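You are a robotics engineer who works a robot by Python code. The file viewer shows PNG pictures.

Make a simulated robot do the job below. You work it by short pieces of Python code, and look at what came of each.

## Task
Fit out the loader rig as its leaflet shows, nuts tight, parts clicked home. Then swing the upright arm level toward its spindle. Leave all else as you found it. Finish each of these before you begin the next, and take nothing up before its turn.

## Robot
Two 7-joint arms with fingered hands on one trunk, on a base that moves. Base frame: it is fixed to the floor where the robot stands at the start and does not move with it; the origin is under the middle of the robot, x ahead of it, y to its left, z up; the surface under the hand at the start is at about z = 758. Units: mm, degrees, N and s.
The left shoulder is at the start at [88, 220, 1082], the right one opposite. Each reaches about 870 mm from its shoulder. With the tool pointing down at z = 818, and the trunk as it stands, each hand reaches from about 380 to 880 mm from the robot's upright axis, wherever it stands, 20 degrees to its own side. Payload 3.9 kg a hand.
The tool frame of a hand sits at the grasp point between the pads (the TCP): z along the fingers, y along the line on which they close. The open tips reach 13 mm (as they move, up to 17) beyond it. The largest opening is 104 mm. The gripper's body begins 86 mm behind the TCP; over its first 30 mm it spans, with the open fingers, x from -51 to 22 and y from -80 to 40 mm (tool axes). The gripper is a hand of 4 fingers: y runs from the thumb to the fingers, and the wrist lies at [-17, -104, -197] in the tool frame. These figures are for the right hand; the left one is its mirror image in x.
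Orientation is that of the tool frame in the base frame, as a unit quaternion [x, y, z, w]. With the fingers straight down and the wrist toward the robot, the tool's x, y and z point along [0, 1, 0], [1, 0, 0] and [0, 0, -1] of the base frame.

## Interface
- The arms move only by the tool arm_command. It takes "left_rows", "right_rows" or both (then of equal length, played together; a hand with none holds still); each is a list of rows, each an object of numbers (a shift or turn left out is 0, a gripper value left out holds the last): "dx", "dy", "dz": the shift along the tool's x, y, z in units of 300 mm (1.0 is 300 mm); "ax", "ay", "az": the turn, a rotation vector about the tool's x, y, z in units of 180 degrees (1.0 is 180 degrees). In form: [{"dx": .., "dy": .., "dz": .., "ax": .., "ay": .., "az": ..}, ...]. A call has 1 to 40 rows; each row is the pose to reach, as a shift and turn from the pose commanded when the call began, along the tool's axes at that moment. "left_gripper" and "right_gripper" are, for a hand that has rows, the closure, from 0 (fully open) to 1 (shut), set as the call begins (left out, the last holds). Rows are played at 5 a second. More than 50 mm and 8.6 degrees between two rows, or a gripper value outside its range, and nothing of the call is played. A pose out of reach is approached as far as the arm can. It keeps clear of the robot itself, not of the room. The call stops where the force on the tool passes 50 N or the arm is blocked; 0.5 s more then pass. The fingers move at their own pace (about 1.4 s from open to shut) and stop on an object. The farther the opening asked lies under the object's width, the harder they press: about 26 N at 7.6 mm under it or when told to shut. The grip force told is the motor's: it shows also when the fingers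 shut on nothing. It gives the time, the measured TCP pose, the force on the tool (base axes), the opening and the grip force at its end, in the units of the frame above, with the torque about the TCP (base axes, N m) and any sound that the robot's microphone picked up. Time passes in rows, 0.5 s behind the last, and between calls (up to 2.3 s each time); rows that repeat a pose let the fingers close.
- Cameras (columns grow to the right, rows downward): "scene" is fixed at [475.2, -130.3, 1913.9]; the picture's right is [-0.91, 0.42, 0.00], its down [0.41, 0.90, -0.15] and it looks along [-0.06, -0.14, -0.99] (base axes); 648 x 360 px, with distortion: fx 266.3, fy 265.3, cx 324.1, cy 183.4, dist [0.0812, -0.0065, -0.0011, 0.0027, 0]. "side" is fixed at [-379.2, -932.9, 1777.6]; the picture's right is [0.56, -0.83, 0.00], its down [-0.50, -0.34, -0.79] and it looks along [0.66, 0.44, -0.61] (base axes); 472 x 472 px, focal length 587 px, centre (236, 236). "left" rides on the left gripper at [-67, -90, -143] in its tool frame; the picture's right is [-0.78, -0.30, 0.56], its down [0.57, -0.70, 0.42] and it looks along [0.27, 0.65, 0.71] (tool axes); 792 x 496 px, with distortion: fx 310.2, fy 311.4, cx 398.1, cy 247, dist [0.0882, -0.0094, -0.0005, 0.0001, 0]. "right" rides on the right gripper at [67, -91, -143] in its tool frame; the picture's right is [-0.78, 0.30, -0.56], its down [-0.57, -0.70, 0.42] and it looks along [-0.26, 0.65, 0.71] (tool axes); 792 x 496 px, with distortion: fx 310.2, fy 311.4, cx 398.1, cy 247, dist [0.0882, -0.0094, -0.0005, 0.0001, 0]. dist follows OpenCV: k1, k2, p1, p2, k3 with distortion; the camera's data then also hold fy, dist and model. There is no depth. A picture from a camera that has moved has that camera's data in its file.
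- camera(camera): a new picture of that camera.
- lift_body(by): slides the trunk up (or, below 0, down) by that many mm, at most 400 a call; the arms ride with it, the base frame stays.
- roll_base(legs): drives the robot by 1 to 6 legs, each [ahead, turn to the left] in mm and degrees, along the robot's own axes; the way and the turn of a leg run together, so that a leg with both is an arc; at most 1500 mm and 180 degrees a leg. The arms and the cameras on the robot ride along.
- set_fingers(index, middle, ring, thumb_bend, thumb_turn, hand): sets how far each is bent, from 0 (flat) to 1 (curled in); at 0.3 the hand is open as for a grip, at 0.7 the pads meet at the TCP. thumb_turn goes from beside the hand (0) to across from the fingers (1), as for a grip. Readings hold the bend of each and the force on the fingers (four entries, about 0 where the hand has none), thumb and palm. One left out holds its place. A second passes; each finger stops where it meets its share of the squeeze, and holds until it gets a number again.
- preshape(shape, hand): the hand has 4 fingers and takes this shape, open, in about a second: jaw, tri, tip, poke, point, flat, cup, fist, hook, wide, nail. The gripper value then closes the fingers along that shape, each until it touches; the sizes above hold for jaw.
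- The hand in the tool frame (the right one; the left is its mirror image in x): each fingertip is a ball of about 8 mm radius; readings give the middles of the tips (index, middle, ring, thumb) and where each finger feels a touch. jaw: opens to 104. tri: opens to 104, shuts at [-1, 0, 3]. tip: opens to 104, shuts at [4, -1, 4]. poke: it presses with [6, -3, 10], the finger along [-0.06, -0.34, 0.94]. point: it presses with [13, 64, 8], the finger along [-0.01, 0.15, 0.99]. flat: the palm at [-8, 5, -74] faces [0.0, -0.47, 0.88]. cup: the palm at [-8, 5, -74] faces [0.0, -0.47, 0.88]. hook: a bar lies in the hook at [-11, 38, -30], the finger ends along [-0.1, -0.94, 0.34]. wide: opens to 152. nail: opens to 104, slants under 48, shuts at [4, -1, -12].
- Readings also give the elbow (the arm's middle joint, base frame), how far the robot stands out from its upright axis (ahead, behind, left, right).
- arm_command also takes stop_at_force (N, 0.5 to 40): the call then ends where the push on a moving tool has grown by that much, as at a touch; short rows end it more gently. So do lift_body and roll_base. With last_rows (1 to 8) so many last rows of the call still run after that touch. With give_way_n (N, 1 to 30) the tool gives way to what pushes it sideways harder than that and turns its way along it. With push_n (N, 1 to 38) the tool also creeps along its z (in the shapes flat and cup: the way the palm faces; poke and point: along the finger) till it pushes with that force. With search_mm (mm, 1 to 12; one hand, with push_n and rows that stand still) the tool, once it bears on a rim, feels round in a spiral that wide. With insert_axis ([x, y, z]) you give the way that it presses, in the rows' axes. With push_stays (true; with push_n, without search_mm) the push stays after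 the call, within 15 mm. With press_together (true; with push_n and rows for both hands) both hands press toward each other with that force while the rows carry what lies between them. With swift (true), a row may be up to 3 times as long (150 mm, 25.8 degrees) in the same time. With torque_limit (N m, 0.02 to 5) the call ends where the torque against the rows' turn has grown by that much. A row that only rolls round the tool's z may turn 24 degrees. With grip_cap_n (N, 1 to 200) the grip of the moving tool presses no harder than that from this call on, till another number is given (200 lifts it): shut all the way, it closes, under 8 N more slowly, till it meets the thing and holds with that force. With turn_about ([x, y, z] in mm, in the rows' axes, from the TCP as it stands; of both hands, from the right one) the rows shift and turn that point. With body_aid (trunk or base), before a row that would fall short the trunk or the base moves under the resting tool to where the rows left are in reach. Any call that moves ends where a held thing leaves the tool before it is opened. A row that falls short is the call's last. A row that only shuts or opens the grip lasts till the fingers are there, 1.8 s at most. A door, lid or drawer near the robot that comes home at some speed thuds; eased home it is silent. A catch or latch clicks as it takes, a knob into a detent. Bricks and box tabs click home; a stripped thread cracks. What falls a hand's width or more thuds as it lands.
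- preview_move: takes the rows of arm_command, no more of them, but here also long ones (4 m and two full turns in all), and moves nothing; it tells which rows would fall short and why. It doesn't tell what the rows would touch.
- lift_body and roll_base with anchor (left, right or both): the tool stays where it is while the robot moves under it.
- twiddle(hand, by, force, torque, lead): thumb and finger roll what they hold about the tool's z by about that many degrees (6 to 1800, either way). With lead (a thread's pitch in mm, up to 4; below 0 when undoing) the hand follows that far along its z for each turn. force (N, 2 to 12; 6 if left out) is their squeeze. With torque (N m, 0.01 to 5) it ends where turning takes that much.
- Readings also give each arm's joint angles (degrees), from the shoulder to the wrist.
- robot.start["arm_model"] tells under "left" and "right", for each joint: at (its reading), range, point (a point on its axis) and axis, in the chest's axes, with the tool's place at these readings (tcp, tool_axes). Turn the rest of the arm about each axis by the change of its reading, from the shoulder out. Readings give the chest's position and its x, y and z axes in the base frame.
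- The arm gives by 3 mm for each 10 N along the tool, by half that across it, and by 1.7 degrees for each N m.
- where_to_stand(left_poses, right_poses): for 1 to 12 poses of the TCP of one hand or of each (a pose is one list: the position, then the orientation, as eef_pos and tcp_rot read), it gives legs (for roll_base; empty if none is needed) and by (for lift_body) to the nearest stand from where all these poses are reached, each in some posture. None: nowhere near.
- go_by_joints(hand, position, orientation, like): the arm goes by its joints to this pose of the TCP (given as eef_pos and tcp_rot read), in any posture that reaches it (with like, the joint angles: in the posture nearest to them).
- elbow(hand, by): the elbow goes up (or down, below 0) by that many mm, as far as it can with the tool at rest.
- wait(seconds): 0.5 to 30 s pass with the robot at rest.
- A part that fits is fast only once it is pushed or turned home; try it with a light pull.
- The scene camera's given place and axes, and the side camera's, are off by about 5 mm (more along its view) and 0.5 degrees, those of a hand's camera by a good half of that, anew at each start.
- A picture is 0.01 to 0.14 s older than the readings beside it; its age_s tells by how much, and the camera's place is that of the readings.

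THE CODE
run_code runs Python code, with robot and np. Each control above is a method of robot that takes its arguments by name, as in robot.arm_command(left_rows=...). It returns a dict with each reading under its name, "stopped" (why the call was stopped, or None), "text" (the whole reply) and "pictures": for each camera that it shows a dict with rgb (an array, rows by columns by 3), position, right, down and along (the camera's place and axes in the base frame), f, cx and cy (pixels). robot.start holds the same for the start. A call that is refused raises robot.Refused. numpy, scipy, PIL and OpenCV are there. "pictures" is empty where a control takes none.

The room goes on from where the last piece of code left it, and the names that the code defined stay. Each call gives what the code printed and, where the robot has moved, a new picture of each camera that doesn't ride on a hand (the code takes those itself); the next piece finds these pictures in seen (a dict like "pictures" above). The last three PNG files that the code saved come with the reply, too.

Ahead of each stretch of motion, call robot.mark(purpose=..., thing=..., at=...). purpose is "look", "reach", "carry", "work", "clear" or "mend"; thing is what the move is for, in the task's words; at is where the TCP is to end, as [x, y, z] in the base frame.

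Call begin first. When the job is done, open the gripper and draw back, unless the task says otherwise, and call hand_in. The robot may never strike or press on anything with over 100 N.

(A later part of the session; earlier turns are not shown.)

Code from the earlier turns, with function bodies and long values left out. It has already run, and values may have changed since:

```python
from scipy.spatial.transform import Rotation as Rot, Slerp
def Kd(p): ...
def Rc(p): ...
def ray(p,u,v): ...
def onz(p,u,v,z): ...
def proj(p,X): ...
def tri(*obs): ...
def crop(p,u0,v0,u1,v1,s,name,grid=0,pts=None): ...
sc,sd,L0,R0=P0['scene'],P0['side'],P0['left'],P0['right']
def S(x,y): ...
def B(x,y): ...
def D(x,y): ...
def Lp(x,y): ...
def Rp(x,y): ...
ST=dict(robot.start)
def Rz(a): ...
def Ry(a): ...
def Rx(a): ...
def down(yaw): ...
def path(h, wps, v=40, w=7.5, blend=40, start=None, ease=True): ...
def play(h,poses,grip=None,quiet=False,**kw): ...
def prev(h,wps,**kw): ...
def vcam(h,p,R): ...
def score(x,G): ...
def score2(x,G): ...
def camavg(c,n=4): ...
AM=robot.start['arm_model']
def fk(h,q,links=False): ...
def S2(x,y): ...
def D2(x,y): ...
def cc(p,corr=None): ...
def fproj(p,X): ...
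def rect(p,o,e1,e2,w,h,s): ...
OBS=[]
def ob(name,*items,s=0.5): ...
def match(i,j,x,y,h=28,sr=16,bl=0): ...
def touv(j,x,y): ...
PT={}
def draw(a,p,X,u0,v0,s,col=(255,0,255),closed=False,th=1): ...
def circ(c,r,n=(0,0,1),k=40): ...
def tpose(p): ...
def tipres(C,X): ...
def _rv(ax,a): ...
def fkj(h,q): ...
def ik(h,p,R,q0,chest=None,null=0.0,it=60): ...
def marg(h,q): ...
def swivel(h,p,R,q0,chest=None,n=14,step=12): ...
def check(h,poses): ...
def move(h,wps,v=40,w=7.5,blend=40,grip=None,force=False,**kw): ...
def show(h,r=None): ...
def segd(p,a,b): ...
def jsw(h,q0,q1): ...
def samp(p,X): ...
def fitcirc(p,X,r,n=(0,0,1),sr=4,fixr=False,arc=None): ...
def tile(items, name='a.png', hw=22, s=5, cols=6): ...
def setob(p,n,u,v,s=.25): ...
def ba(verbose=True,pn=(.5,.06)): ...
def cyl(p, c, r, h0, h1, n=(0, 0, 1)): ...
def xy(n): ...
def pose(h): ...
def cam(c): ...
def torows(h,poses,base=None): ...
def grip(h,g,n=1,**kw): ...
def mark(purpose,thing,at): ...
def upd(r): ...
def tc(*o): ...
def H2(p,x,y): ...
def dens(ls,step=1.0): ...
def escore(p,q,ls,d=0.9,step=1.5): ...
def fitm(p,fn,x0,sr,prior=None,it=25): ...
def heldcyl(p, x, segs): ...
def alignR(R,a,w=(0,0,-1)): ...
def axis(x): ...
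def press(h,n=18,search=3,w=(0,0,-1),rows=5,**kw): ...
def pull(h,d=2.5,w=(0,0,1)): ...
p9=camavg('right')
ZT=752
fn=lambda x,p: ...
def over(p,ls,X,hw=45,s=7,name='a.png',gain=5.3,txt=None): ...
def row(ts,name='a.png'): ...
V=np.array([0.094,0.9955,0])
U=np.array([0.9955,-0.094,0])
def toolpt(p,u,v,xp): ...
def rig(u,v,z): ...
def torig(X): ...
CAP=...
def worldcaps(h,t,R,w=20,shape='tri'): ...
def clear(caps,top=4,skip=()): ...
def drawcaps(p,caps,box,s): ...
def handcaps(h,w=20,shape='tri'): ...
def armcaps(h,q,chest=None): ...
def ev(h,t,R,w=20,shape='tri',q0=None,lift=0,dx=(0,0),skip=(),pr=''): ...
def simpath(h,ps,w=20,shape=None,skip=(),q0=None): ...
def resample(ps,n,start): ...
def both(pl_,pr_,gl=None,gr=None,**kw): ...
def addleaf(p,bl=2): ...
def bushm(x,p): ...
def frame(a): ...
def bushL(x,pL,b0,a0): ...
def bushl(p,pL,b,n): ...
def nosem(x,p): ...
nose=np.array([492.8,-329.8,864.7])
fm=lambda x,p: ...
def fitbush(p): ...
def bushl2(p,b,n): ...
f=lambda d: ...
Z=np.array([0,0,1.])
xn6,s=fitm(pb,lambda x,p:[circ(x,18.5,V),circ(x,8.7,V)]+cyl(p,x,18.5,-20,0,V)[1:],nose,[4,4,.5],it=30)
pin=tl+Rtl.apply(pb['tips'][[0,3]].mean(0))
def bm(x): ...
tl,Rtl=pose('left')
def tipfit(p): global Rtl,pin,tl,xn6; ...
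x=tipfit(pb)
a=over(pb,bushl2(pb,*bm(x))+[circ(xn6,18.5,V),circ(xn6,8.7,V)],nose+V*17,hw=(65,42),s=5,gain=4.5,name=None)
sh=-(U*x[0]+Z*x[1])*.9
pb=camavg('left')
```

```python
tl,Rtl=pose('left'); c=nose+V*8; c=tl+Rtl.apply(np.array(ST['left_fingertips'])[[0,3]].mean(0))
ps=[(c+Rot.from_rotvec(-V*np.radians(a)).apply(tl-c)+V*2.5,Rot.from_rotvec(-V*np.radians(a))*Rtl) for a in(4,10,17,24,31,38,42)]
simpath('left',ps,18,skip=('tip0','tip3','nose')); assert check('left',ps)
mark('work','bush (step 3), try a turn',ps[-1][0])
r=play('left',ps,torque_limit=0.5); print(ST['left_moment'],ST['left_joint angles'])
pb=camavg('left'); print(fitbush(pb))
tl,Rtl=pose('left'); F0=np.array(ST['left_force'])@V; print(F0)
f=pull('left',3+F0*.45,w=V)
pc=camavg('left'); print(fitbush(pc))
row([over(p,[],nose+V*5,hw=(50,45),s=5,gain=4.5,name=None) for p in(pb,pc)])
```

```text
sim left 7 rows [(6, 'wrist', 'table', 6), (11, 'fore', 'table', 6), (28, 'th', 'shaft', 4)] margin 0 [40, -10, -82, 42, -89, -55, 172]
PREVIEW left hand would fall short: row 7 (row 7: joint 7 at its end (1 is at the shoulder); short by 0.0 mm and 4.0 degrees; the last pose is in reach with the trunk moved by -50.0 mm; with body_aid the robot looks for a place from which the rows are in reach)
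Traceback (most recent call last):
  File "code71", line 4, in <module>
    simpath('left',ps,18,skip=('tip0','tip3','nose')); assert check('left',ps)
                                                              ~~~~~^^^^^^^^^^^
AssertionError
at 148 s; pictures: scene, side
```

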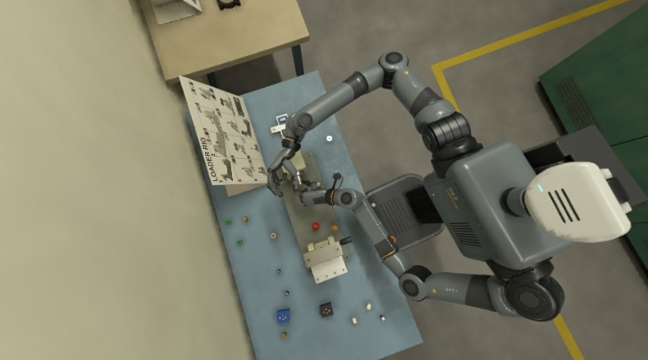

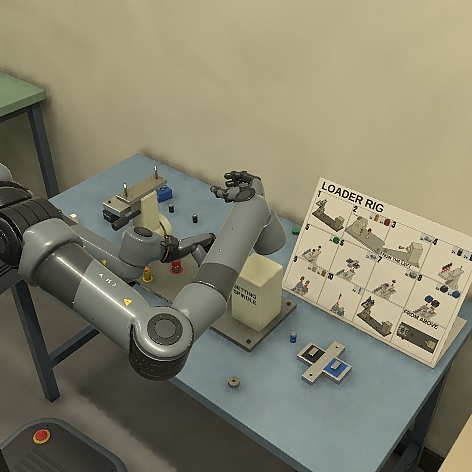

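```python
ps=[(c+Rot.from_rotvec(-V*np.radians(a)).apply(tl-c)+V*2.5,Rot.from_rotvec(-V*np.radians(a))*Rtl) for a in(3,9,16,22,26)]
assert simpath('left',ps,18,skip=('tip0','tip3','nose'))>20; assert check('left',ps)
mark('work','bush (step 3), try a turn',ps[-1][0])
r=play('left',ps,torque_limit=0.5); print(ST['left_moment'],ST['left_joint angles'])
pb=camavg('left'); print(fitbush(pb))
tl,Rtl=pose('left'); F0=np.array(ST['left_force'])@V; print(F0)
f=pull('left',3+F0*.45,w=V)
pc=camavg('left'); print(fitbush(pc))
row([over(p,[],nose+V*5,hw=(50,45),s=5,gain=4.5,name=None) for p in(pb,pc)])
```

```text
sim left 5 rows [(33, 'th', 'shaft', 4), (41, 'wrist', 'table', 4), (44, 'f0', 'spindle', 0)] margin 14 [34, -7, -74, 55, -75, -44, 158]
left pos [ 491.67 -317.12  864.78] z [0.449, -0.759, -0.472] yaw 10.1 F [0.3, 13.9, -1.1] w 18.5 gf 23.7 t 149.2
[0.09, 0.08, -0.17] [52.0, -3.9, -96.9, 58.8, -49.5, -56.9, 165.9]
(array([ 488.66, -328.37,  864.92]), array([0.88, 1.88]))
13.86565
left pos [ 492.13 -316.28  864.35] z [0.444, -0.763, -0.471] yaw 9.7 F [0.4, 0.8, -4.1] w 18.4 gf 24.1 t 150.3
  pull: moved 0.9 of 9.2, force -2.1 [ 0.73  2.04 -2.65]
(array([ 489.61, -329.64,  864.58]), array([0.99, 0.93]))
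at 150 s; pictures: scene, side, a.png
```

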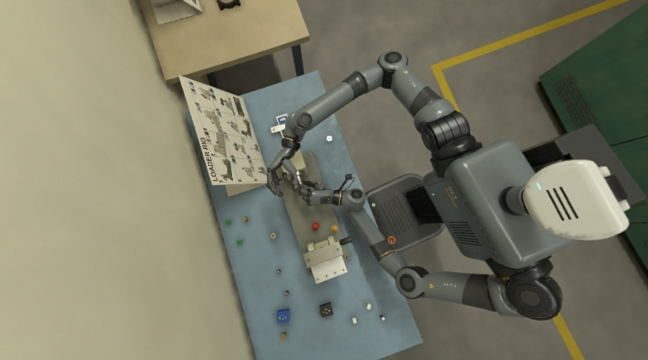

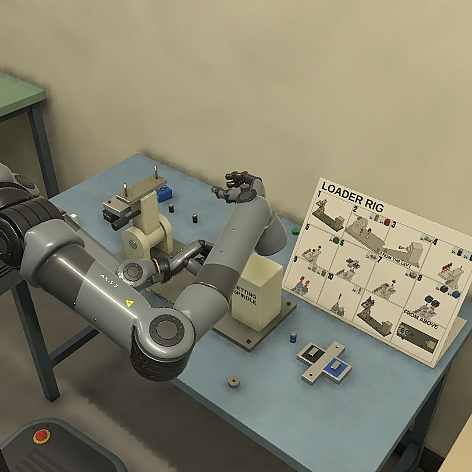

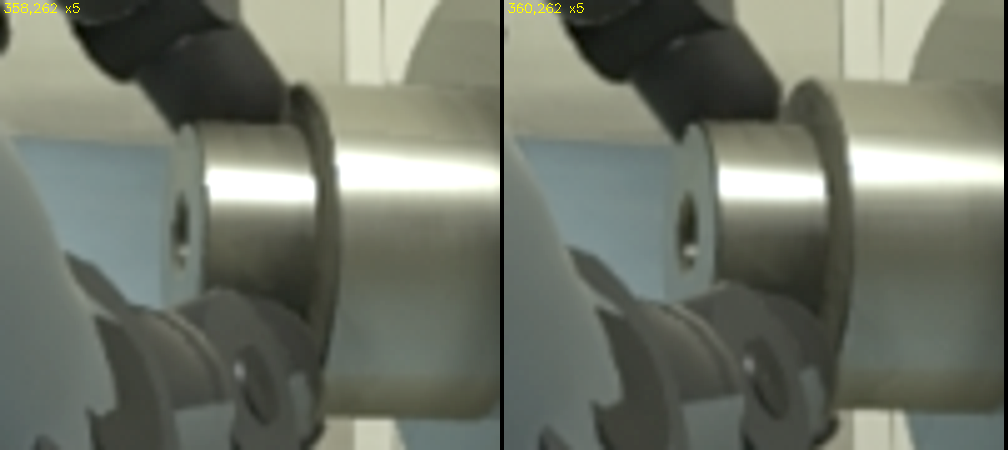

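```python
f=pull('left',4,w=V)
pc=camavg('left'); print(fitbush(pc))
over(pc,[],nose+V*5,hw=(50,45),s=5,gain=4.5)
```

```text
left pos [ 492.25 -315.1   864.84] z [0.444, -0.762, -0.47] yaw 9.8 F [0.8, -3.1, -5.4] w 17.9 gf 24.2 t 151.2
  pull: moved 1.2 of 4.0, force 3.1 [ 1.09 -3.22 -5.47]
(array([ 488.71, -329.62,  864.69]), array([1.34, 1.88]))
at 151 s; pictures: scene, side, a.png
```

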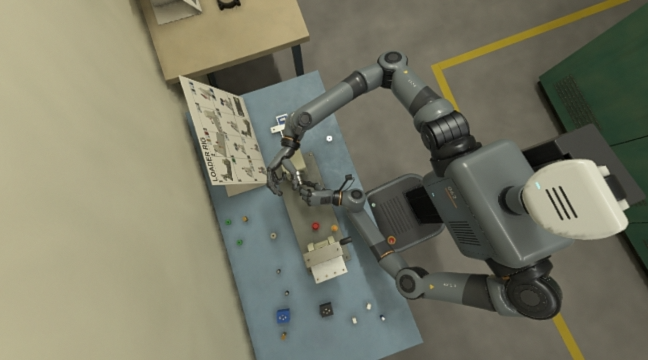

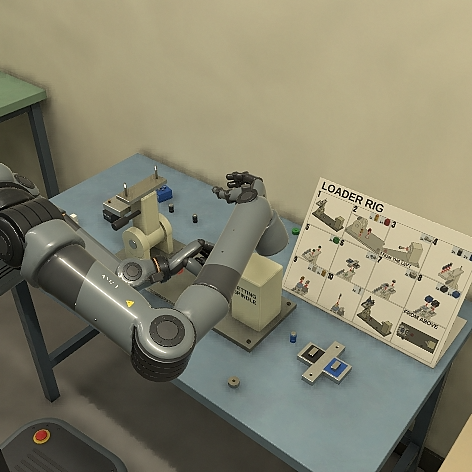

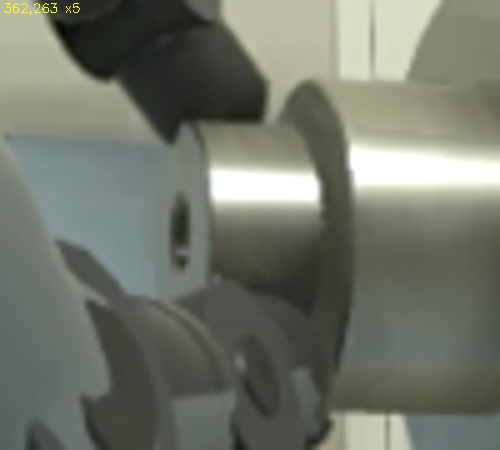

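```python
tl,Rtl=pose('left')
r=play('left',[(tl-Z*2.6+U*.4,Rtl)]*4); print(ST.get('left_mean force'))
pc=camavg('left'); print(fitbush(pc))
over(pc,[],nose+V*5,hw=(50,45),s=5,gain=4.5)
```

```text
left pos [ 492.2  -312.87  864.53] z [0.448, -0.762, -0.468] yaw 10.0 F [0.9, -1.0, 0.4] w 18.1 gf 24.3 t 152.1
[0.52, -1.9, -1.1]
(array([ 491.19, -329.29,  864.39]), array([ 3.19, -0.63]))
at 152 s; pictures: scene, side, a.png
```

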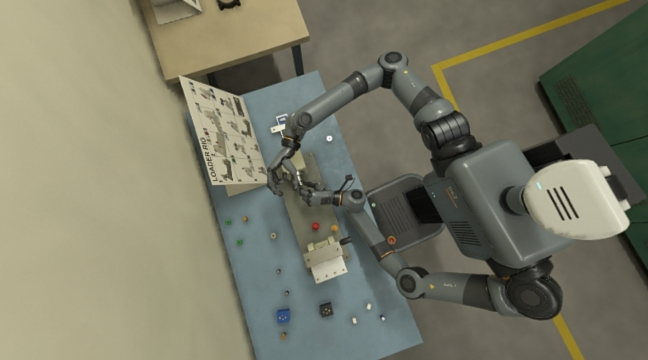

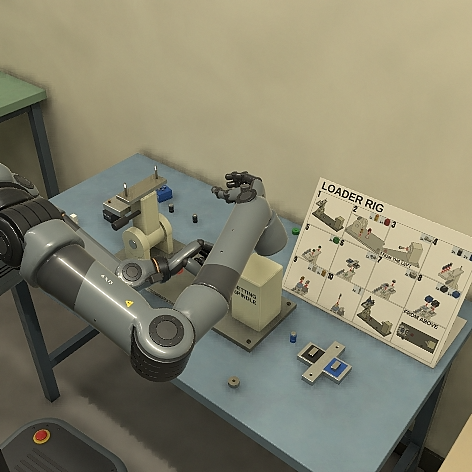

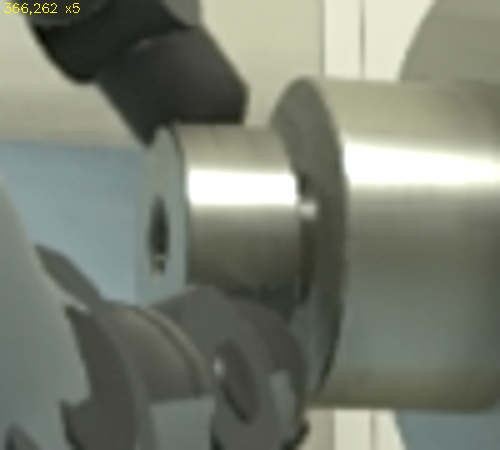

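```python
tl,Rtl=pose('left')
mark('work','bush (step 3), slide to its stop',tl-V*3)
r=play('left',[(tl-V*d,Rtl) for d in(2,4,6,7.5,8)])
tl,Rtl=pose('left')
mark('clear','bush (step 3)',tl+V*25)
grip('left',0.58)
move('left',[(tl+V*28+Z*5,Rtl)],v=20)
pc=camavg('left'); print(fitbush(pc))
over(pc,[],nose+V*5,hw=(50,45),s=5,gain=4.5)
np.set_printoptions(precision=1)
PINS=[PT['pin%d'%i] for i in range(4)]; print(torig(np.array(PINS)))
for dx in(0,70):
  for yaw in(-5,-30):
    ev('left',[727,-41,772],down(yaw),10,dx=(dx,0),skip=('table',),pr='blk1 %d %d'%(dx,yaw))
    ev('left',[510,34,950],down(yaw),10,dx=(dx,0),pr='pin2')
    ev('left',[415,286,772],down(yaw),10,dx=(dx,0),skip=('table',),pr='blue')
  for yaw in(10,40):
    ev('right',[476,-510,772],down(yaw-30),10,dx=(dx,0),q0=AM['right']['at'],skip=('table',),pr='R blue %d'%(yaw-30))
    ev('right',[478,37,950],down(yaw),10,dx=(dx,0),q0=AM['right']['at'],pr='R pin3 %d'%yaw)
    ev('right',[542,31,950],down(yaw),10,dx=(dx,0),q0=AM['right']['at'],pr='R pin1 %d'%yaw)
np.set_printoptions(precision=2)
```

```text
left pos [ 493.46 -316.55  864.82] z [0.452, -0.761, -0.467] yaw 10.4 F [-0.7, 4.9, 1.8] w 18.0 gf 24.1 t 153.4
left pos [ 492.88 -317.8   863.05] z [0.448, -0.763, -0.466] yaw 10.3 F [0.3, 0.5, 0.6] w 45.4 gf 0.0 t 155.8
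  tips [[-9.8, 29.4, 4.2], [11.6, -3.3, -45.8], [30.1, -6.9, -54.2], [0.1, -30.6, 2.4]] ff [0.1, 0.0, 0.0, 0.1, 0.1, 0.0]
left pos [ 494.3  -291.86  871.19] z [0.447, -0.763, -0.467] yaw 10.2 F [-0.2, 0.7, -1.2] w 45.4 gf 0.0 t 156.9
  q [51.0, 3.0, -96.0, 67.0, -51.0, -58.0, 164.0]
(array([ 490.55, -329.57,  865.18]), array([ 1.12, -0.53]))
[[ 47.9  78.9 935.2]
 [ 14.9  79.1 938.4]
 [-17.1  78.8 937.2]
 [-48.8  78.5 937.4]]
blk1 0 -5 [66, 4, -83, 35, 43, -42, 63] e0 m27 el [341.0, 160.0, 1081.0] [('wrist', 'shelf', -30), ('fore', 'shelf', -25), ('fore', 'col', -23)]
pin2 [67, 56, -79, 129, 37, -78, 89] e0 m15 el [314.0, 397.0, 1169.0] [('tip0', 'shelf', 9), ('tip1', 'shelf', 9), ('tip3', 'shelf', 10)]
blue [19, 90, -75, 126, -6, -36, 96] e0 m18 el [120.0, 509.0, 1180.0] [('cam', 'shelf', 212), ('f0', 'base', 219), ('f0', 'shelf', 220)]
blk1 0 -30 [75, 1, -147, 12, 5, 25, 149] e30 m0 el [348.0, 155.0, 1097.0] [('cam', 'shelf', 11), ('wrist', 'shelf', 30), ('cam', 'top', 33)]
pin2 [69, 64, -82, 129, 44, -56, 65] e0 m15 el [296.0, 422.0, 1198.0] [('tip0', 'shelf', 9), ('tip1', 'shelf', 9), ('tip3', 'shelf', 10)]
blue [33, 94, -88, 119, -12, -11, 86] e0 m25 el [133.0, 508.0, 1206.0] [('f0', 'base', 208), ('palm', 'shelf', 216), ('f0', 'shelf', 217)]
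R blue -20 [12, 93, -62, 101, 14, -23, 96] e0 m43 el [107.0, -512.0, 1195.0] [('cam', 'spindle', 9), ('wrist', 'spindle', 25), ('palm', 'spindle', 27)]
R pin3 10 [72, 45, -83, 127, 37, -82, 94] e0 m17 el [347.0, -346.0, 1170.0] [('tip0', 'shelf', 9), ('tip1', 'shelf', 9), ('tip3', 'shelf', 10)]
R pin1 10 [72, 44, -80, 117, 40, -76, 85] e0 m27 el [349.0, -341.0, 1167.0] [('tip0', 'shelf', 9), ('tip1', 'shelf', 9), ('tip3', 'shelf', 10)]
R blue 10 [33, 96, -86, 97, 40, 2, 51] e0 m47 el [129.0, -508.0, 1215.0] [('f0', 'spindle', 30), ('f0', 'base', 32), ('tip0', 'base', 32)]
R pin3 40 [62, 50, -73, 128, 42, -64, 56] e0 m16 el [318.0, -382.0, 1139.0] [('tip0', 'shelf', 9), ('tip1', 'shelf', 9), ('tip3', 'shelf', 10)]
R pin1 40 [64, 48, -71, 116, 49, -59, 48] e0 m28 el [329.0, -370.0, 1147.0] [('tip0', 'shelf', 9), ('tip1', 'shelf', 9), ('tip3', 'shelf', 10)]
blk1 70 -5 [58, 18, -79, 67, 26, -55, 75] e0 m41 el [404.0, 242.0, 1057.0] [('wrist', 'shelf', -36), ('fore', 'shelf', -31), ('wrist', 'col', -15)]
pin2 [61, 57, -78, 141, 31, -87, 94] e0 m3 el [370.0, 408.0, 1148.0] [('tip0', 'shelf', 9), ('tip1', 'shelf', 9), ('tip3', 'shelf', 10)]
blue [8, 97, -74, 132, -23, -36, 108] e0 m12 el [162.0, 513.0, 1206.0] [('cam', 'shelf', 212), ('f0', 'base', 219), ('f0', 'shelf', 220)]
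blk1 70 -30 [63, 25, -86, 69, 42, -37, 51] e0 m48 el [417.0, 266.0, 1087.0] [('wrist', 'shelf', -27), ('fore', 'shelf', -22), ('cam', 'shelf', 11)]
pin2 [63, 67, -80, 142, 36, -63, 71] e0 m2 el [346.0, 440.0, 1185.0] [('tip0', 'shelf', 9), ('tip1', 'shelf', 9), ('tip3', 'shelf', 10)]
blue [10, 100, -72, 124, -39, -11, 108] e0 m20 el [163.0, 512.0, 1222.0] [('f0', 'base', 208), ('palm', 'shelf', 216), ('f0', 'shelf', 217)]
R blue -20 [-1, 103, -58, 106, -14, -18, 127] e0 m38 el [153.0, -511.0, 1236.0] [('cam', 'spindle', 9), ('wrist', 'spindle', 25), ('palm', 'spindle', 27)]
R pin3 10 [73, 45, -87, 138, 34, -89, 102] e0 m6 el [417.0, -345.0, 1169.0] [('tip0', 'shelf', 9), ('tip1', 'shelf', 9), ('tip3', 'shelf', 10)]
R pin1 10 [72, 46, -83, 129, 36, -82, 94] e0 m15 el [413.0, -353.0, 1168.0] [('tip0', 'shelf', 9), ('tip1', 'shelf', 9), ('tip3', 'shelf', 10)]
R blue 10 [70, 103, -122, 108, 129, 2, -34] e0 m25 el [195.0, -502.0, 1267.0] [('f0', 'spindle', 30), ('f0', 'base', 32), ('tip0', 'base', 32)]
R pin3 40 [57, 51, -74, 139, 34, -72, 63] e0 m5 el [375.0, -391.0, 1122.0] [('tip0', 'shelf', 9), ('tip1', 'shelf', 9), ('tip3', 'shelf', 10)]
R pin1 40 [61, 52, -72, 129, 42, -65, 56] e0 m15 el [383.0, -388.0, 1138.0] [('tip0', 'shelf', 9), ('tip1', 'shelf', 9), ('tip3', 'shelf', 10)]
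at 157 s; pictures: scene, side, a.png
```

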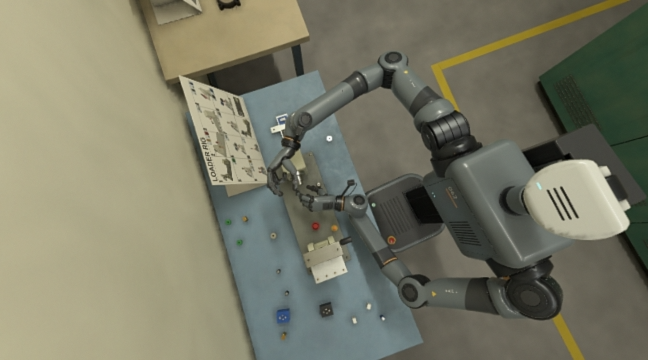

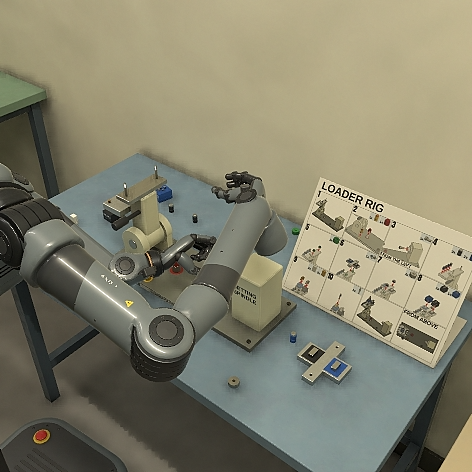

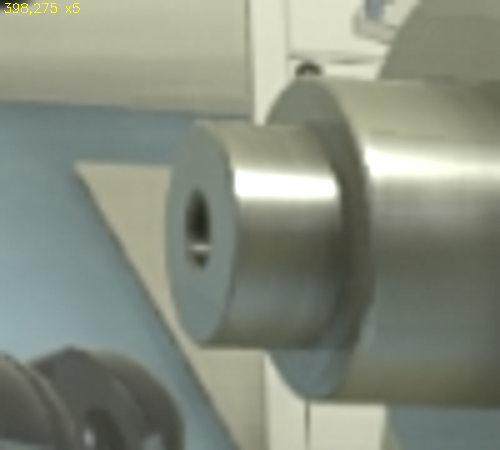

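```python
CAP['nose']=(nose-V*30,nose+V*0,18)
def best(h,t,yaws,w,dx,lift,shape='tri',skip=('table','tip0','tip1','tip3')):
    out=[]
    ch=np.array(ST['chest position'])+[dx,0,lift]
    for yaw in yaws:
        q,e,ps=ik(h,np.array(t,float),down(yaw),[60,50,-65,110,40,-70,70],ch,null=1,it=50)
        c=clear(armcaps(h,q,ch)+worldcaps(h,np.array(t,float),down(yaw),w,shape),1,skip)[0]
        out.append('%d:%s'%(yaw,'--' if e>1 else 'q2 %d q4 %d q6 %d m%d %s/%s %d'%(q[1],q[3],q[5],marg(h,q).min(),*c)))
    return ' | '.join(out)
for dx,lift in[(55,-40)]:
  for n,h,t,ys in[('blk1','right',(726,-41,772),(20,40,60)),('blk2','left',(729,50,772),(-10,-30,-50)),('blueL','left',(415,286,772),(10,30)),('blueR','right',(476,-510,772),(-10,0)),
    ('pin3','left',(478,37,950),(-10,-40)),('pin1','right',(542,31,950),(10,40)),('pin0','right',(575,28,950),(10,40)),('green2','right',(842,-318,765),(-10,10)),('green1','right',(832,-219,765),(0,20)),
    ('stud1','right',(468,-41,1035),(20,50,80)),('stud1','left',(468,-41,1035),(-20,-50,-80)),('plate','right',(452,-600,765),(-95,-5,85)),('nut1','right',(292,-474,765),(-60,-30)),('gold1','left',(798,187,775),(0,-30)),('top','left',(523,-6,1100),(-5,-50,-95)),('top','right',(515,-86,1100),(-5,40,85))]:
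    print(n,h[0],best(h,t,ys,20,dx,lift))
```

```text
blk1 r 20:q2 34 q4 80 q6 -48 m57 wrist/top -7 | 40:q2 36 q4 77 q6 -39 m59 wrist/top -6 | 60:q2 33 q4 69 q6 -43 m56 fore/top 26
blk2 l -10:q2 33 q4 80 q6 -53 m56 wrist/shelf -18 | -30:q2 36 q4 79 q6 -42 m59 cam/shelf -2 | -50:q2 36 q4 74 q6 -39 m59 cam/shelf 28
blueL l 10:q2 96 q4 140 q6 -51 m3 cam/shelf 183 | 30:q2 84 q4 141 q6 -73 m2 cam/shelf 142
blueR r -10:q2 107 q4 103 q6 -5 m38 cam/spindle 24 | 0:q2 101 q4 101 q6 0 m32 f0/base 34
pin3 l -10:-- | -40:--
pin1 r 10:q2 47 q4 128 q6 -83 m15 f2/top 15 | 40:q2 52 q4 128 q6 -66 m15 th/top 17
pin0 r 10:q2 46 q4 122 q6 -80 m21 f2/top 16 | 40:q2 51 q4 122 q6 -64 m21 th/top 17
green2 r -10:q2 31 q4 34 q6 -37 m32 fore/spindle 72 | 10:--
green1 r 0:q2 31 q4 47 q6 -40 m45 fore/spindle 79 | 20:q2 30 q4 39 q6 -37 m37 fore/spindle 92
stud1 r 20:-- | 50:-- | 80:q2 73 q4 138 q6 -62 m5 f0/stud1 23
stud1 l -20:q2 54 q4 142 q6 -83 m1 f0/stud1 22 | -50:q2 56 q4 140 q6 -71 m3 f0/stud1 22 | -80:q2 57 q4 133 q6 -62 m10 f0/stud1 22
plate r -95:q2 94 q4 106 q6 -70 m37 wrist/spindle 0 | -5:q2 108 q4 102 q6 0 m23 cam/spindle 89 | 85:q2 76 q4 52 q6 -88 m26 f1/base 105
nut1 r -60:q2 120 q4 138 q6 -51 m5 f0/base 78 | -30:q2 123 q4 128 q6 -33 m7 f0/base 66
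gold1 l 0:q2 38 q4 65 q6 -46 m61 wrist/shelf 103 | -30:q2 39 q4 59 q6 -38 m57 cam/shelf 142
top l -5:q2 60 q4 133 q6 -84 m10 f0/stud2 87 | -50:q2 63 q4 131 q6 -69 m12 f1/stud2 87 | -95:q2 55 q4 114 q6 -75 m29 f1/stud2 88
top r -5:q2 75 q4 143 q6 -88 m0 f0/stud2 87 | 40:q2 80 q4 139 q6 -70 m4 f1/stud2 87 | 85:q2 72 q4 123 q6 -74 m20 f1/stud2 88
at 157 s; pictures: none, as the robot has not moved
```

```python
for n,h,t,ys,cf in[('blk1','right',(726,-41,772),(45,60,75),[(0,-100),(25,-100),(25,-40)]),('blk2','left',(729,50,772),(-45,-60),[(0,-100),(25,-100),(25,-40)]),
    ('blueR','right',(476,-510,772),(-10,0),[(0,0),(25,-40),(25,-100)]),('blueL','left',(415,286,772),(0,-30),[(0,0),(25,-40),(25,-100)]),
    ('pin3','left',(478,37,950),(-10,-40),[(0,0),(0,-100),(25,-40),(25,60)]),('pin3','right',(478,37,950),(10,40),[(0,0),(0,-100),(25,-40)]),('green2','right',(842,-318,765),(-20,-10,0),[(25,-100),(25,-160),(0,-200)]),
    ('stud1','right',(468,-41,1035),(20,50,80),[(0,-100),(25,-160),(25,-100),(25,0)])]:
  for dx,lift in cf: print(n,h[0],dx,lift,best(h,t,ys,20,dx,lift))
```

```text
blk1 r 0 -100 45:q2 30 q4 62 q6 -45 m53 fore/top -3 | 60:q2 25 q4 50 q6 -52 m48 fore/top 21 | 75:--
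blk1 r 25 -100 45:q2 36 q4 73 q6 -44 m59 wrist/top -1 | 60:q2 32 q4 64 q6 -50 m55 fore/top 24 | 75:q2 25 q4 50 q6 -61 m48 fore/top 44
blk1 r 25 -40 45:q2 31 q4 65 q6 -39 m54 fore/top -2 | 60:q2 26 q4 55 q6 -46 m49 fore/top 24 | 75:q2 16 q4 34 q6 -59 m32 fore/top 41
blk2 l 0 -100 -45:q2 31 q4 62 q6 -45 m54 cam/shelf 18 | -60:q2 25 q4 49 q6 -53 m47 cam/shelf 48
blk2 l 25 -100 -45:q2 36 q4 72 q6 -44 m59 cam/shelf 18 | -60:q2 32 q4 63 q6 -51 m55 cam/shelf 48
blk2 l 25 -40 -45:q2 31 q4 64 q6 -39 m54 cam/shelf 18 | -60:q2 26 q4 54 q6 -47 m49 cam/shelf 48
blueR r 0 0 -10:q2 93 q4 99 q6 -14 m44 cam/spindle 24 | 0:q2 93 q4 97 q6 -6 m46 f0/base 34
blueR r 25 -40 -10:q2 103 q4 105 q6 -10 m38 cam/spindle 24 | 0:q2 103 q4 102 q6 -2 m41 f0/base 34
blueR r 25 -100 -10:q2 114 q4 114 q6 -9 m29 cam/spindle 24 | 0:q2 114 q4 113 q6 -3 m30 f0/base 34
blueL l 0 0 0:q2 86 q4 127 q6 -41 m16 cam/shelf 202 | -30:q2 91 q4 122 q6 -15 m21 f0/base 208
blueL l 25 -40 0:q2 96 q4 136 q6 -41 m7 cam/shelf 202 | -30:q2 101 q4 130 q6 -13 m13 f0/base 208
blueL l 25 -100 0:-- | -30:q2 114 q4 138 q6 -10 m5 f0/base 208
pin3 l 0 0 -10:q2 56 q4 134 q6 -81 m9 f0/shelf 20 | -40:q2 62 q4 134 q6 -60 m9 f0/top 16
pin3 l 0 -100 -10:q2 63 q4 139 q6 -82 m4 f0/shelf 20 | -40:q2 67 q4 137 q6 -67 m6 f0/top 16
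pin3 l 25 -40 -10:q2 59 q4 141 q6 -85 m2 f0/shelf 20 | -40:q2 65 q4 140 q6 -65 m3 f0/top 16
pin3 l 25 60 -10:q2 52 q4 133 q6 -81 m10 f0/shelf 20 | -40:q2 60 q4 133 q6 -57 m10 f0/top 16
pin3 r 0 0 10:q2 43 q4 126 q6 -84 m17 f2/top 15 | 40:q2 49 q4 127 q6 -65 m16 th/top 18
pin3 r 0 -100 10:q2 50 q4 131 q6 -83 m12 f2/top 15 | 40:q2 54 q4 130 q6 -70 m13 th/top 18
pin3 r 25 -40 10:q2 46 q4 133 q6 -86 m10 f2/top 15 | 40:q2 51 q4 134 q6 -70 m9 th/top 18
green2 r 25 -100 -20:-- | -10:-- | 0:--
green2 r 25 -160 -20:q2 33 q4 34 q6 -52 m32 fore/spindle 41 | -10:q2 34 q4 35 q6 -49 m33 fore/spindle 36 | 0:q2 33 q4 29 q6 -46 m27 fore/spindle 42
green2 r 0 -200 -20:-- | -10:-- | 0:--
stud1 r 0 -100 20:q2 70 q4 139 q6 -79 m4 f0/stud1 22 | 50:q2 71 q4 134 q6 -68 m9 f0/stud1 23 | 80:q2 67 q4 123 q6 -70 m20 f0/stud1 23
stud1 r 25 -160 20:q2 73 q4 138 q6 -81 m5 f0/stud1 22 | 50:q2 73 q4 133 q6 -73 m10 f0/stud1 23 | 80:q2 67 q4 123 q6 -76 m20 f0/stud1 23
stud1 r 25 -100 20:q2 71 q4 143 q6 -80 m0 f0/stud1 22 | 50:q2 73 q4 139 q6 -69 m4 f0/stud1 23 | 80:q2 69 q4 128 q6 -69 m15 f0/stud1 23
stud1 r 25 0 20:-- | 50:q2 70 q4 142 q6 -63 m1 f0/stud1 23 | 80:q2 70 q4 133 q6 -58 m10 f0/stud1 23
at 157 s; pictures: none, as the robot has not moved
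```

```python
def capdist(A,B_):
    def pts(C): return np.vstack([np.c_[a+(b-a)*np.linspace(0,1,8)[:,None],np.full(8,r)] for a,b,r,n in C])
    a=pts(A);b=pts(B_); return (np.linalg.norm(a[:,None,:3]-b[None,:,:3],axis=2)-a[:,None,3]-b[None,:,3]).min()
def simboth(pl_,pr_):
    n=max(len(pl_),len(pr_)); P_={'left':resample(pl_,n,pose('left')),'right':resample(pr_,n,pose('right'))}; q={h:np.array(ST[h+'_joint angles']) for h in P_}; ds=[]
    for i in range(n):
        C={}
        for h in P_:
            q[h],e,_=ik(h,*P_[h][i],q[h],null=1,it=16); C[h]=armcaps(h,q[h])+worldcaps(h,*P_[h][i],30)
        ds.append(round(capdist(C['left'],C['right'])))
    print('between arms',min(ds),'at',int(np.argmin(ds)),'of',n); return min(ds)
tl,Rtl=pose('left'); tr,Rtr=pose('right')
sl=lambda A,B_,s:Slerp([0,1],Rot.concatenate([A,B_]))(s)
pl_=path('left',[((455,-225,985),sl(Rtl,down(-15),.6)),((440,-130,1075),down(-15)),((425,130,1060),down(-15)),((415,286,900),down(-15)),((415,286,815),down(-15))],v=44,blend=60)
pr_=path('right',[((530,-400,1030),down(-15)),((480,-505,960),down(-10)),((476,-510,815),down(-10))],v=35,blend=60)
simpath('left',pl_,30);simpath('right',pr_,30);simboth(pl_,pr_)
back=path('right',[((476,-510,950),down(-10)),((490,-250,1050),down(10)),((478,37,1040),down(30)),((478,37,950),down(30))],v=120,w=30,start=pr_[-1])
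print(len(pr_),len(back),check('right',pr_+back))
```

```text
sim left 23 rows [(18, 'tip3', 'nose', 0), (27, 'tip0', 'nose', 0), (40, 'tip0', 'stud1', 10)] margin 0 [-15, 85, -30, 132, 18, -35, 57]
sim right 21 rows [(36, 'palm', 'spindle', 20), (37, 'f0', 'spindle', 18), (38, 'th', 'spindle', 18)] margin 19 [-19, 65, -1, 107, 44, -44, 29]
between arms 75 at 3 of 23
21 8 True
at 157 s; pictures: scene, side
```

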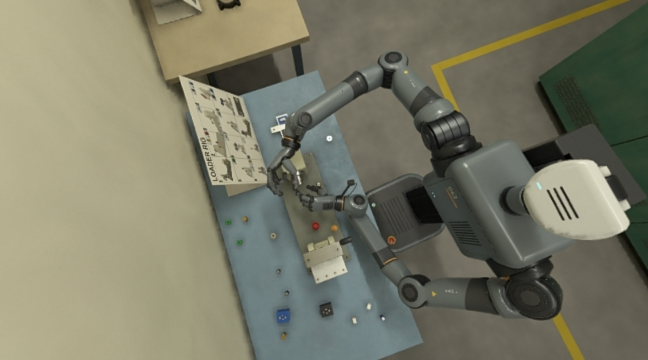

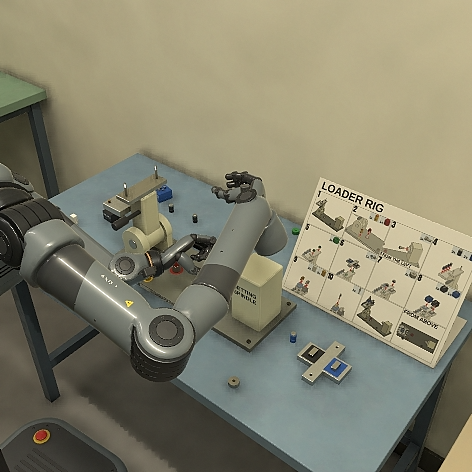

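```python
pl_=path('left',[((462,-225,985),sl(Rtl,down(-15),.6)),((480,-130,1075),down(-15)),((505,100,1065),down(-15)),((490,190,1000),down(-15))],v=44,blend=60)
pr_=path('right',[((530,-400,1030),down(-15)),((480,-505,950),down(-10))],v=35,blend=60)
simpath('left',pl_,30);simboth(pl_,pr_)
mark('reach','blue fittings (step 4)',[415,286,812])
both(pl_,pr_)
pl6=camavg('left'); pr6=camavg('right')
r=upd(robot.preshape(shape='tri',hand='left'))
pl_=path('left',[((420,280,880),down(-15)),((415,286,812),down(-15))],v=40,blend=50)
pr_=path('right',[((476,-510,812),down(-10))],v=35)
both(pl_,pr_,gl=0.72,gr=0.72)
pl7=camavg('left'); pr7=camavg('right')
print(clear(armcaps('right',ST['right_joint angles'])+worldcaps('right',*pr7['tcp'])))
row([crop(pl7,200,130,600,496,1.9,None),crop(pr7,150,130,550,496,1.9,None)])
crop(pl6,300,0,792,496,2,'b.png')
```

```text
sim left 18 rows [(18, 'tip3', 'nose', 0), (27, 'tip0', 'nose', 0), (39, 'tip3', 'stud1', 10)] margin 2 [41, 91, -48, 142, 54, -58, 60]
between arms 74 at 3 of 18
left pos [488.01 190.56 998.15] z [0.001, -0.003, -1.0] yaw -15.0 F [0.3, -0.7, -0.1] w 45.4 gf 0.0 t 160.9
right pos [ 481.16 -507.02  951.66] z [-0.002, 0.003, -1.0] yaw -9.9 F [0.8, 0.4, 0.0] w 32.7 gf 0.0 t 160.9
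  q [32.0, 87.0, -39.0, 142.0, 53.0, -62.0, 57.0] [-46.0, 93.0, 27.0, 116.0, 66.0, -40.0, 39.0]
left pos [415.95 285.12 811.44] z [0.007, 0.004, -1.0] yaw -14.9 F [-0.4, 0.6, 0.3] w 28.0 gf 0.0 t 167.7
right pos [ 476.57 -508.19  811.42] z [-0.001, 0.001, -1.0] yaw -9.9 F [-0.8, -0.2, 0.8] w 27.7 gf 0.0 t 167.7
  q [-12.0, 88.0, -35.0, 132.0, 15.0, -34.0, 62.0] [-18.0, 87.0, -18.0, 107.0, 42.0, -27.0, 53.0]
[('palm', 'spindle', 34), ('f0', 'spindle', 36), ('th', 'spindle', 38), ('hub', 'spindle', 39)]
at 168 s; pictures: scene, side, a.png, b.png
```

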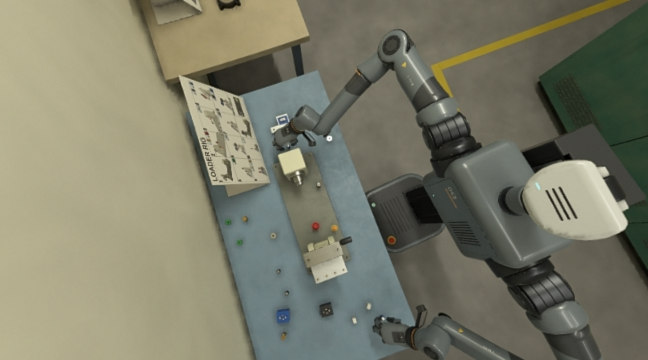

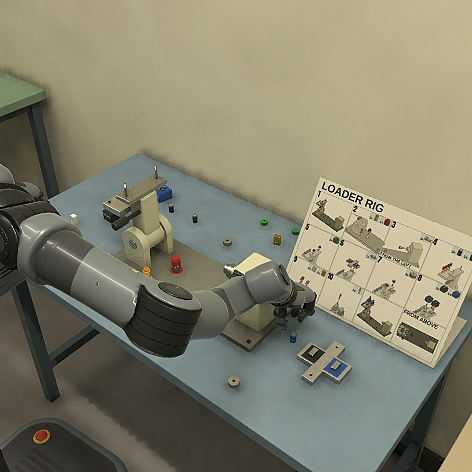

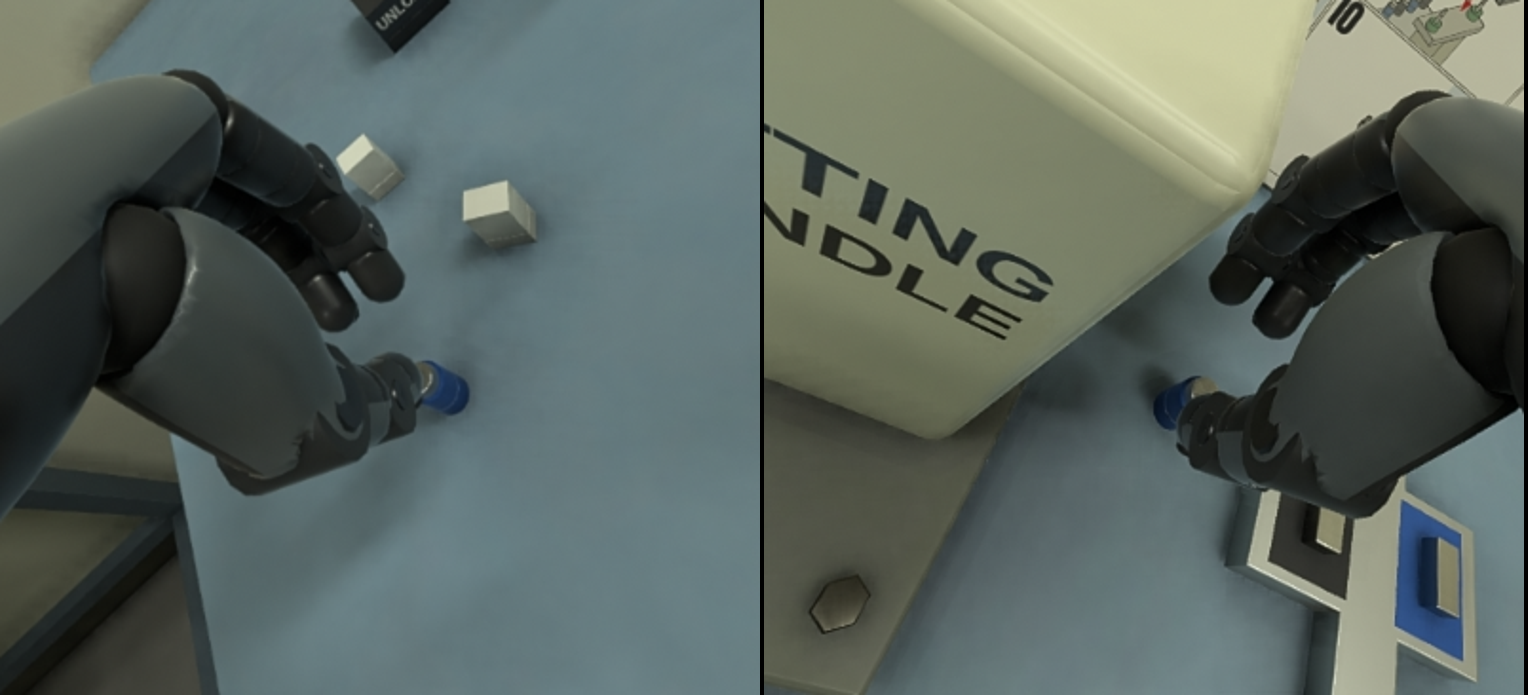

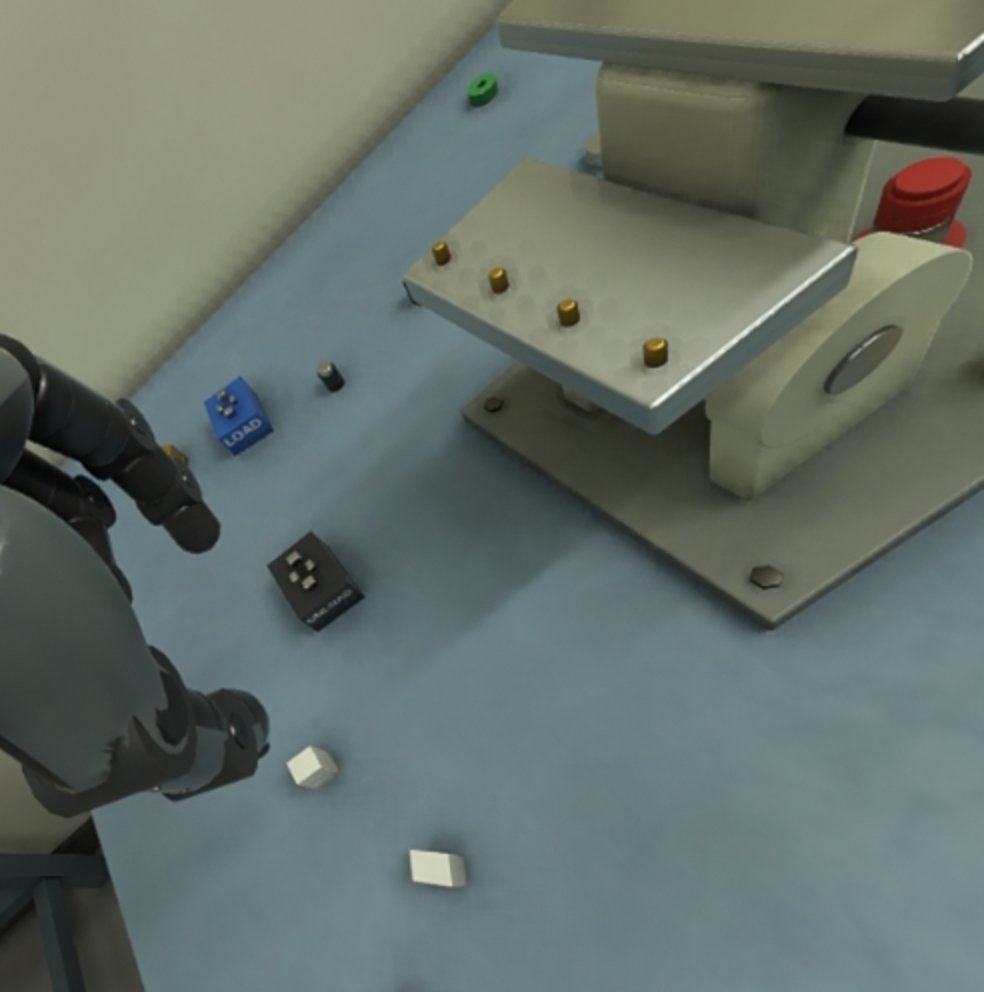

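```python
capm=lambda x,p: cyl(p,[x[0],x[1],ZT],x[2],0,x[3])+cyl(p,[x[0],x[1],ZT],x[4],x[3],x[5])
xR,s=fitm([pr6,pr7],capm,[476,-510,7,19,6,23],[4,4,1,3,1,3],it=35); print(xR,s)
xL,s=fitm(pl7,lambda x,p:capm([*x,*xR[2:]],p),[415,286],[5,5]); print(xL,s)
for i,(a,b) in enumerate([(441,246),(499,273),(569,305),(656,344)]):
    C,rr,s,uv=fitcirc(pl6,onz(cc(pl6),300+a/2-.5,b/2-.5,937),2.8,sr=1.5,fixr=True); setob(pl6,'pin%d'%i,*uv,.5); print(i,C,tc((pl6,*uv),*[(o[0],o[2],o[3]) for o in OBS if o[1]=='pin%d'%i and o[0] is L0]))
pm=lambda x,p: sum([cyl(p,np.r_[x[:2],0]+(U+V*x[4])*x[3]*k,3,x[2]-8,x[2]) for k in range(4)],[])
xp,s=fitm([pl6,L0,p9],pm,[478.4,36.9,937,32.2,0],[2,2,2,.5,.02]); print(xp,s)
row([over(pr6,capm(xR,pr6),[476,-510,762],hw=20,s=6,name=None),over(pr7,capm(xR,pr7),[476,-510,762],hw=24,s=5,name=None),over(pl7,capm([*xL,*xR[2:]],pl7),[415,286,762],hw=24,s=5,name=None),over(pl6,pm(xp,pl6),[520,33,933],hw=(70,40),s=4,name=None,gain=4),over(p9,pm(xp,p9),[520,33,933],hw=(30,30),s=4,name=None,gain=4)])
```

```text
[ 471.96 -510.47    5.96   18.94    5.97   18.92] 8.531168950914704
[420.39 291.52] 10.43575925023179
0 [574.2   27.92 937.  ] (array([573.06,  28.42, 938.08]), [0.2, 0.2])
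1 [542.29  31.04 937.  ] (array([541.56,  31.21, 937.69]), [0.3, 0.3])
2 [510.38  33.77 937.  ] (array([509.42,  34.24, 938.25]), [0.3, 0.3])
3 [478.49  36.6  937.  ] (array([477.89,  36.87, 937.91]), [0.3, 0.3])
[477.49  36.81 938.25  31.89   0.  ] 14.690123944253111
at 168 s; pictures: a.png
```

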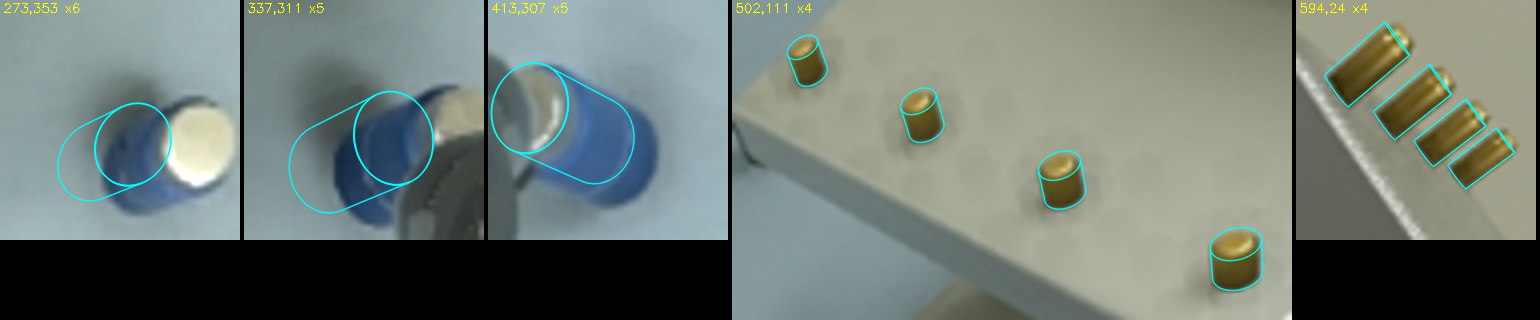

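```python
g=onz(cc(pr6),273+198/6,353+145/6,776); print(g)
xR,s=fitm([pr6,pr7],capm,[g[0],g[1],7,20,6,24],[2.5,2.5,.7,3,.7,3],it=40); print(xR,s)
g=onz(cc(pl7),413+(610-488)/5,307+158/5,ZT); print(g)
xL,s=fitm(pl7,lambda x,p:capm([*x,*xR[2:]],p),g[:2],[2.5,2.5]); print(xL,s)
row([over(pr6,capm(xR,pr6),[*xR[:2],762],hw=20,s=6,name=None),over(pr7,capm(xR,pr7),[*xR[:2],762],hw=24,s=5,name=None),over(pl7,capm([*xL,*xR[2:]],pl7),[*xL,762],hw=24,s=5,name=None)])
```

```text
[ 473.12 -519.67  776.  ]
[ 473.71 -518.6     7.     23.21    5.55   25.13] 11.574687570270795
[416.49 291.46 752.  ]
[416.42 290.3 ] 10.812479927120904
at 168 s; pictures: a.png
```

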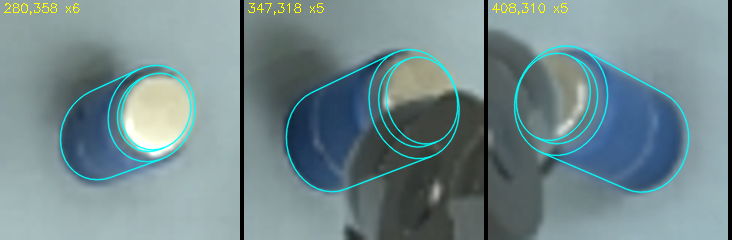

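```python
CS=[(7,0,21),(5.7,21,25)]
xR,s=fitm(pr7,lambda x,p:capm([*x,7,21,5.7,25],p),xR[:2],[2,2]); xL,s=fitm(pl7,lambda x,p:capm([*x,7,21,5.7,25],p),xL,[2,2]); print(xR,xL)
def vc(h,y=1.5): return np.array([-1.5 if h=='right' else 1.5,y,3.7])
Rr=down(-10);Rl=down(-15)
tR=np.r_[xR,ZT+15.5]-Rr.apply(vc('right')); tL=np.r_[xL,ZT+15.5]-Rl.apply(vc('left'))
mark('reach','blue fittings (step 4)',tR)
both(path('left',[(tL+[0,0,20],Rl),(tL,Rl)],v=18,blend=8),path('right',[(tR+[0,0,20],Rr),(tR,Rr)],v=18,blend=8),gl=0.76,gr=0.76)
r=upd(robot.arm_command(left_rows=[dict(dx=0.)]*2,right_rows=[dict(dx=0.)]*2,left_gripper=1.0,right_gripper=1.0,grip_cap_n=12)); show('left');show('right',r)
for h in('left','right'): print(ST[h+'_fingertips'],ST.get(h+'_touch'),ST[h+'_finger forces'])
pl8=camavg('left'); pr8=camavg('right'); zL=pl8['tcp'][0][2]-ZT; zR=pr8['tcp'][0][2]-ZT
def heldfit(p,segs,x0,sr=(3,3,1.2,10,10),pz=1):
    x,s=fitm(p,lambda x,p:heldcyl(p,x,segs),x0,sr,prior=[0,0,pz,.3,.3],it=30); print('held',x,round(s,1)); return x
hL=heldfit(pl8,CS,[1.5,1.5,zL,0,0]); hR=heldfit(pr8,CS,[-1.5,1.5,zR,0,0])
row([over(p,heldcyl(p,x,CS),p['tcp'][0]+[0,0,-8],hw=32,s=7,name=None,gain=6) for p,x in((pl8,hL),(pr8,hR))])
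```

```text
[ 474.07 -517.95] [416.49 290.42]
left pos [416.05 291.29 772.13] z [-0.005, 0.001, -1.0] yaw -15.0 F [-0.2, 0.1, 0.7] w 25.4 gf 0.0 t 168.9
right pos [ 472.74 -517.59  770.83] z [0.004, -0.003, -1.0] yaw -9.8 F [0.2, 0.0, 0.4] w 24.5 gf 0.1 t 168.9
  q [-10.0, 81.0, -39.0, 126.0, 12.0, -32.0, 59.0] [-15.0, 80.0, -23.0, 101.0, 38.0, -26.0, 50.0]
left pos [415.98 291.37 772.57] z [-0.005, 0.001, -1.0] yaw -14.9 F [0.3, -0.6, 0.0] w 5.2 gf 8.5 t 170.8
right pos [ 472.84 -517.24  770.95] z [0.005, -0.002, -1.0] yaw -9.8 F [0.0, 0.1, 0.6] w 7.1 gf 8.2 t 170.8
[[-6.9, 7.7, 3.6], [11.4, 9.8, 3.8], [29.5, -6.9, -59.8], [-0.3, -14.1, 3.2]] [[-3.0, 5.0, 4.4], [8.0, 4.9, 3.1], None, [1.1, -7.5, 2.9]] [2.8, 6.0, 0.0, 0.0, 8.3, 0.0]
[[8.4, 13.7, 4.1], [-10.6, 10.8, 3.8], [-28.9, -7.2, -60.8], [-0.7, -10.8, 3.9]] [[3.9, 7.9, 4.1], [-6.6, 7.5, 4.4], None, [0.8, -5.1, 3.1]] [3.1, 3.9, 0.0, 0.0, 7.2, 0.1]
held [ 2.24 -0.47 20.72  0.26 -7.94] 7.6
held [-4.62  1.9  18.78 -7.9   0.08] 10.7
at 171 s; pictures: scene, side, a.png
```

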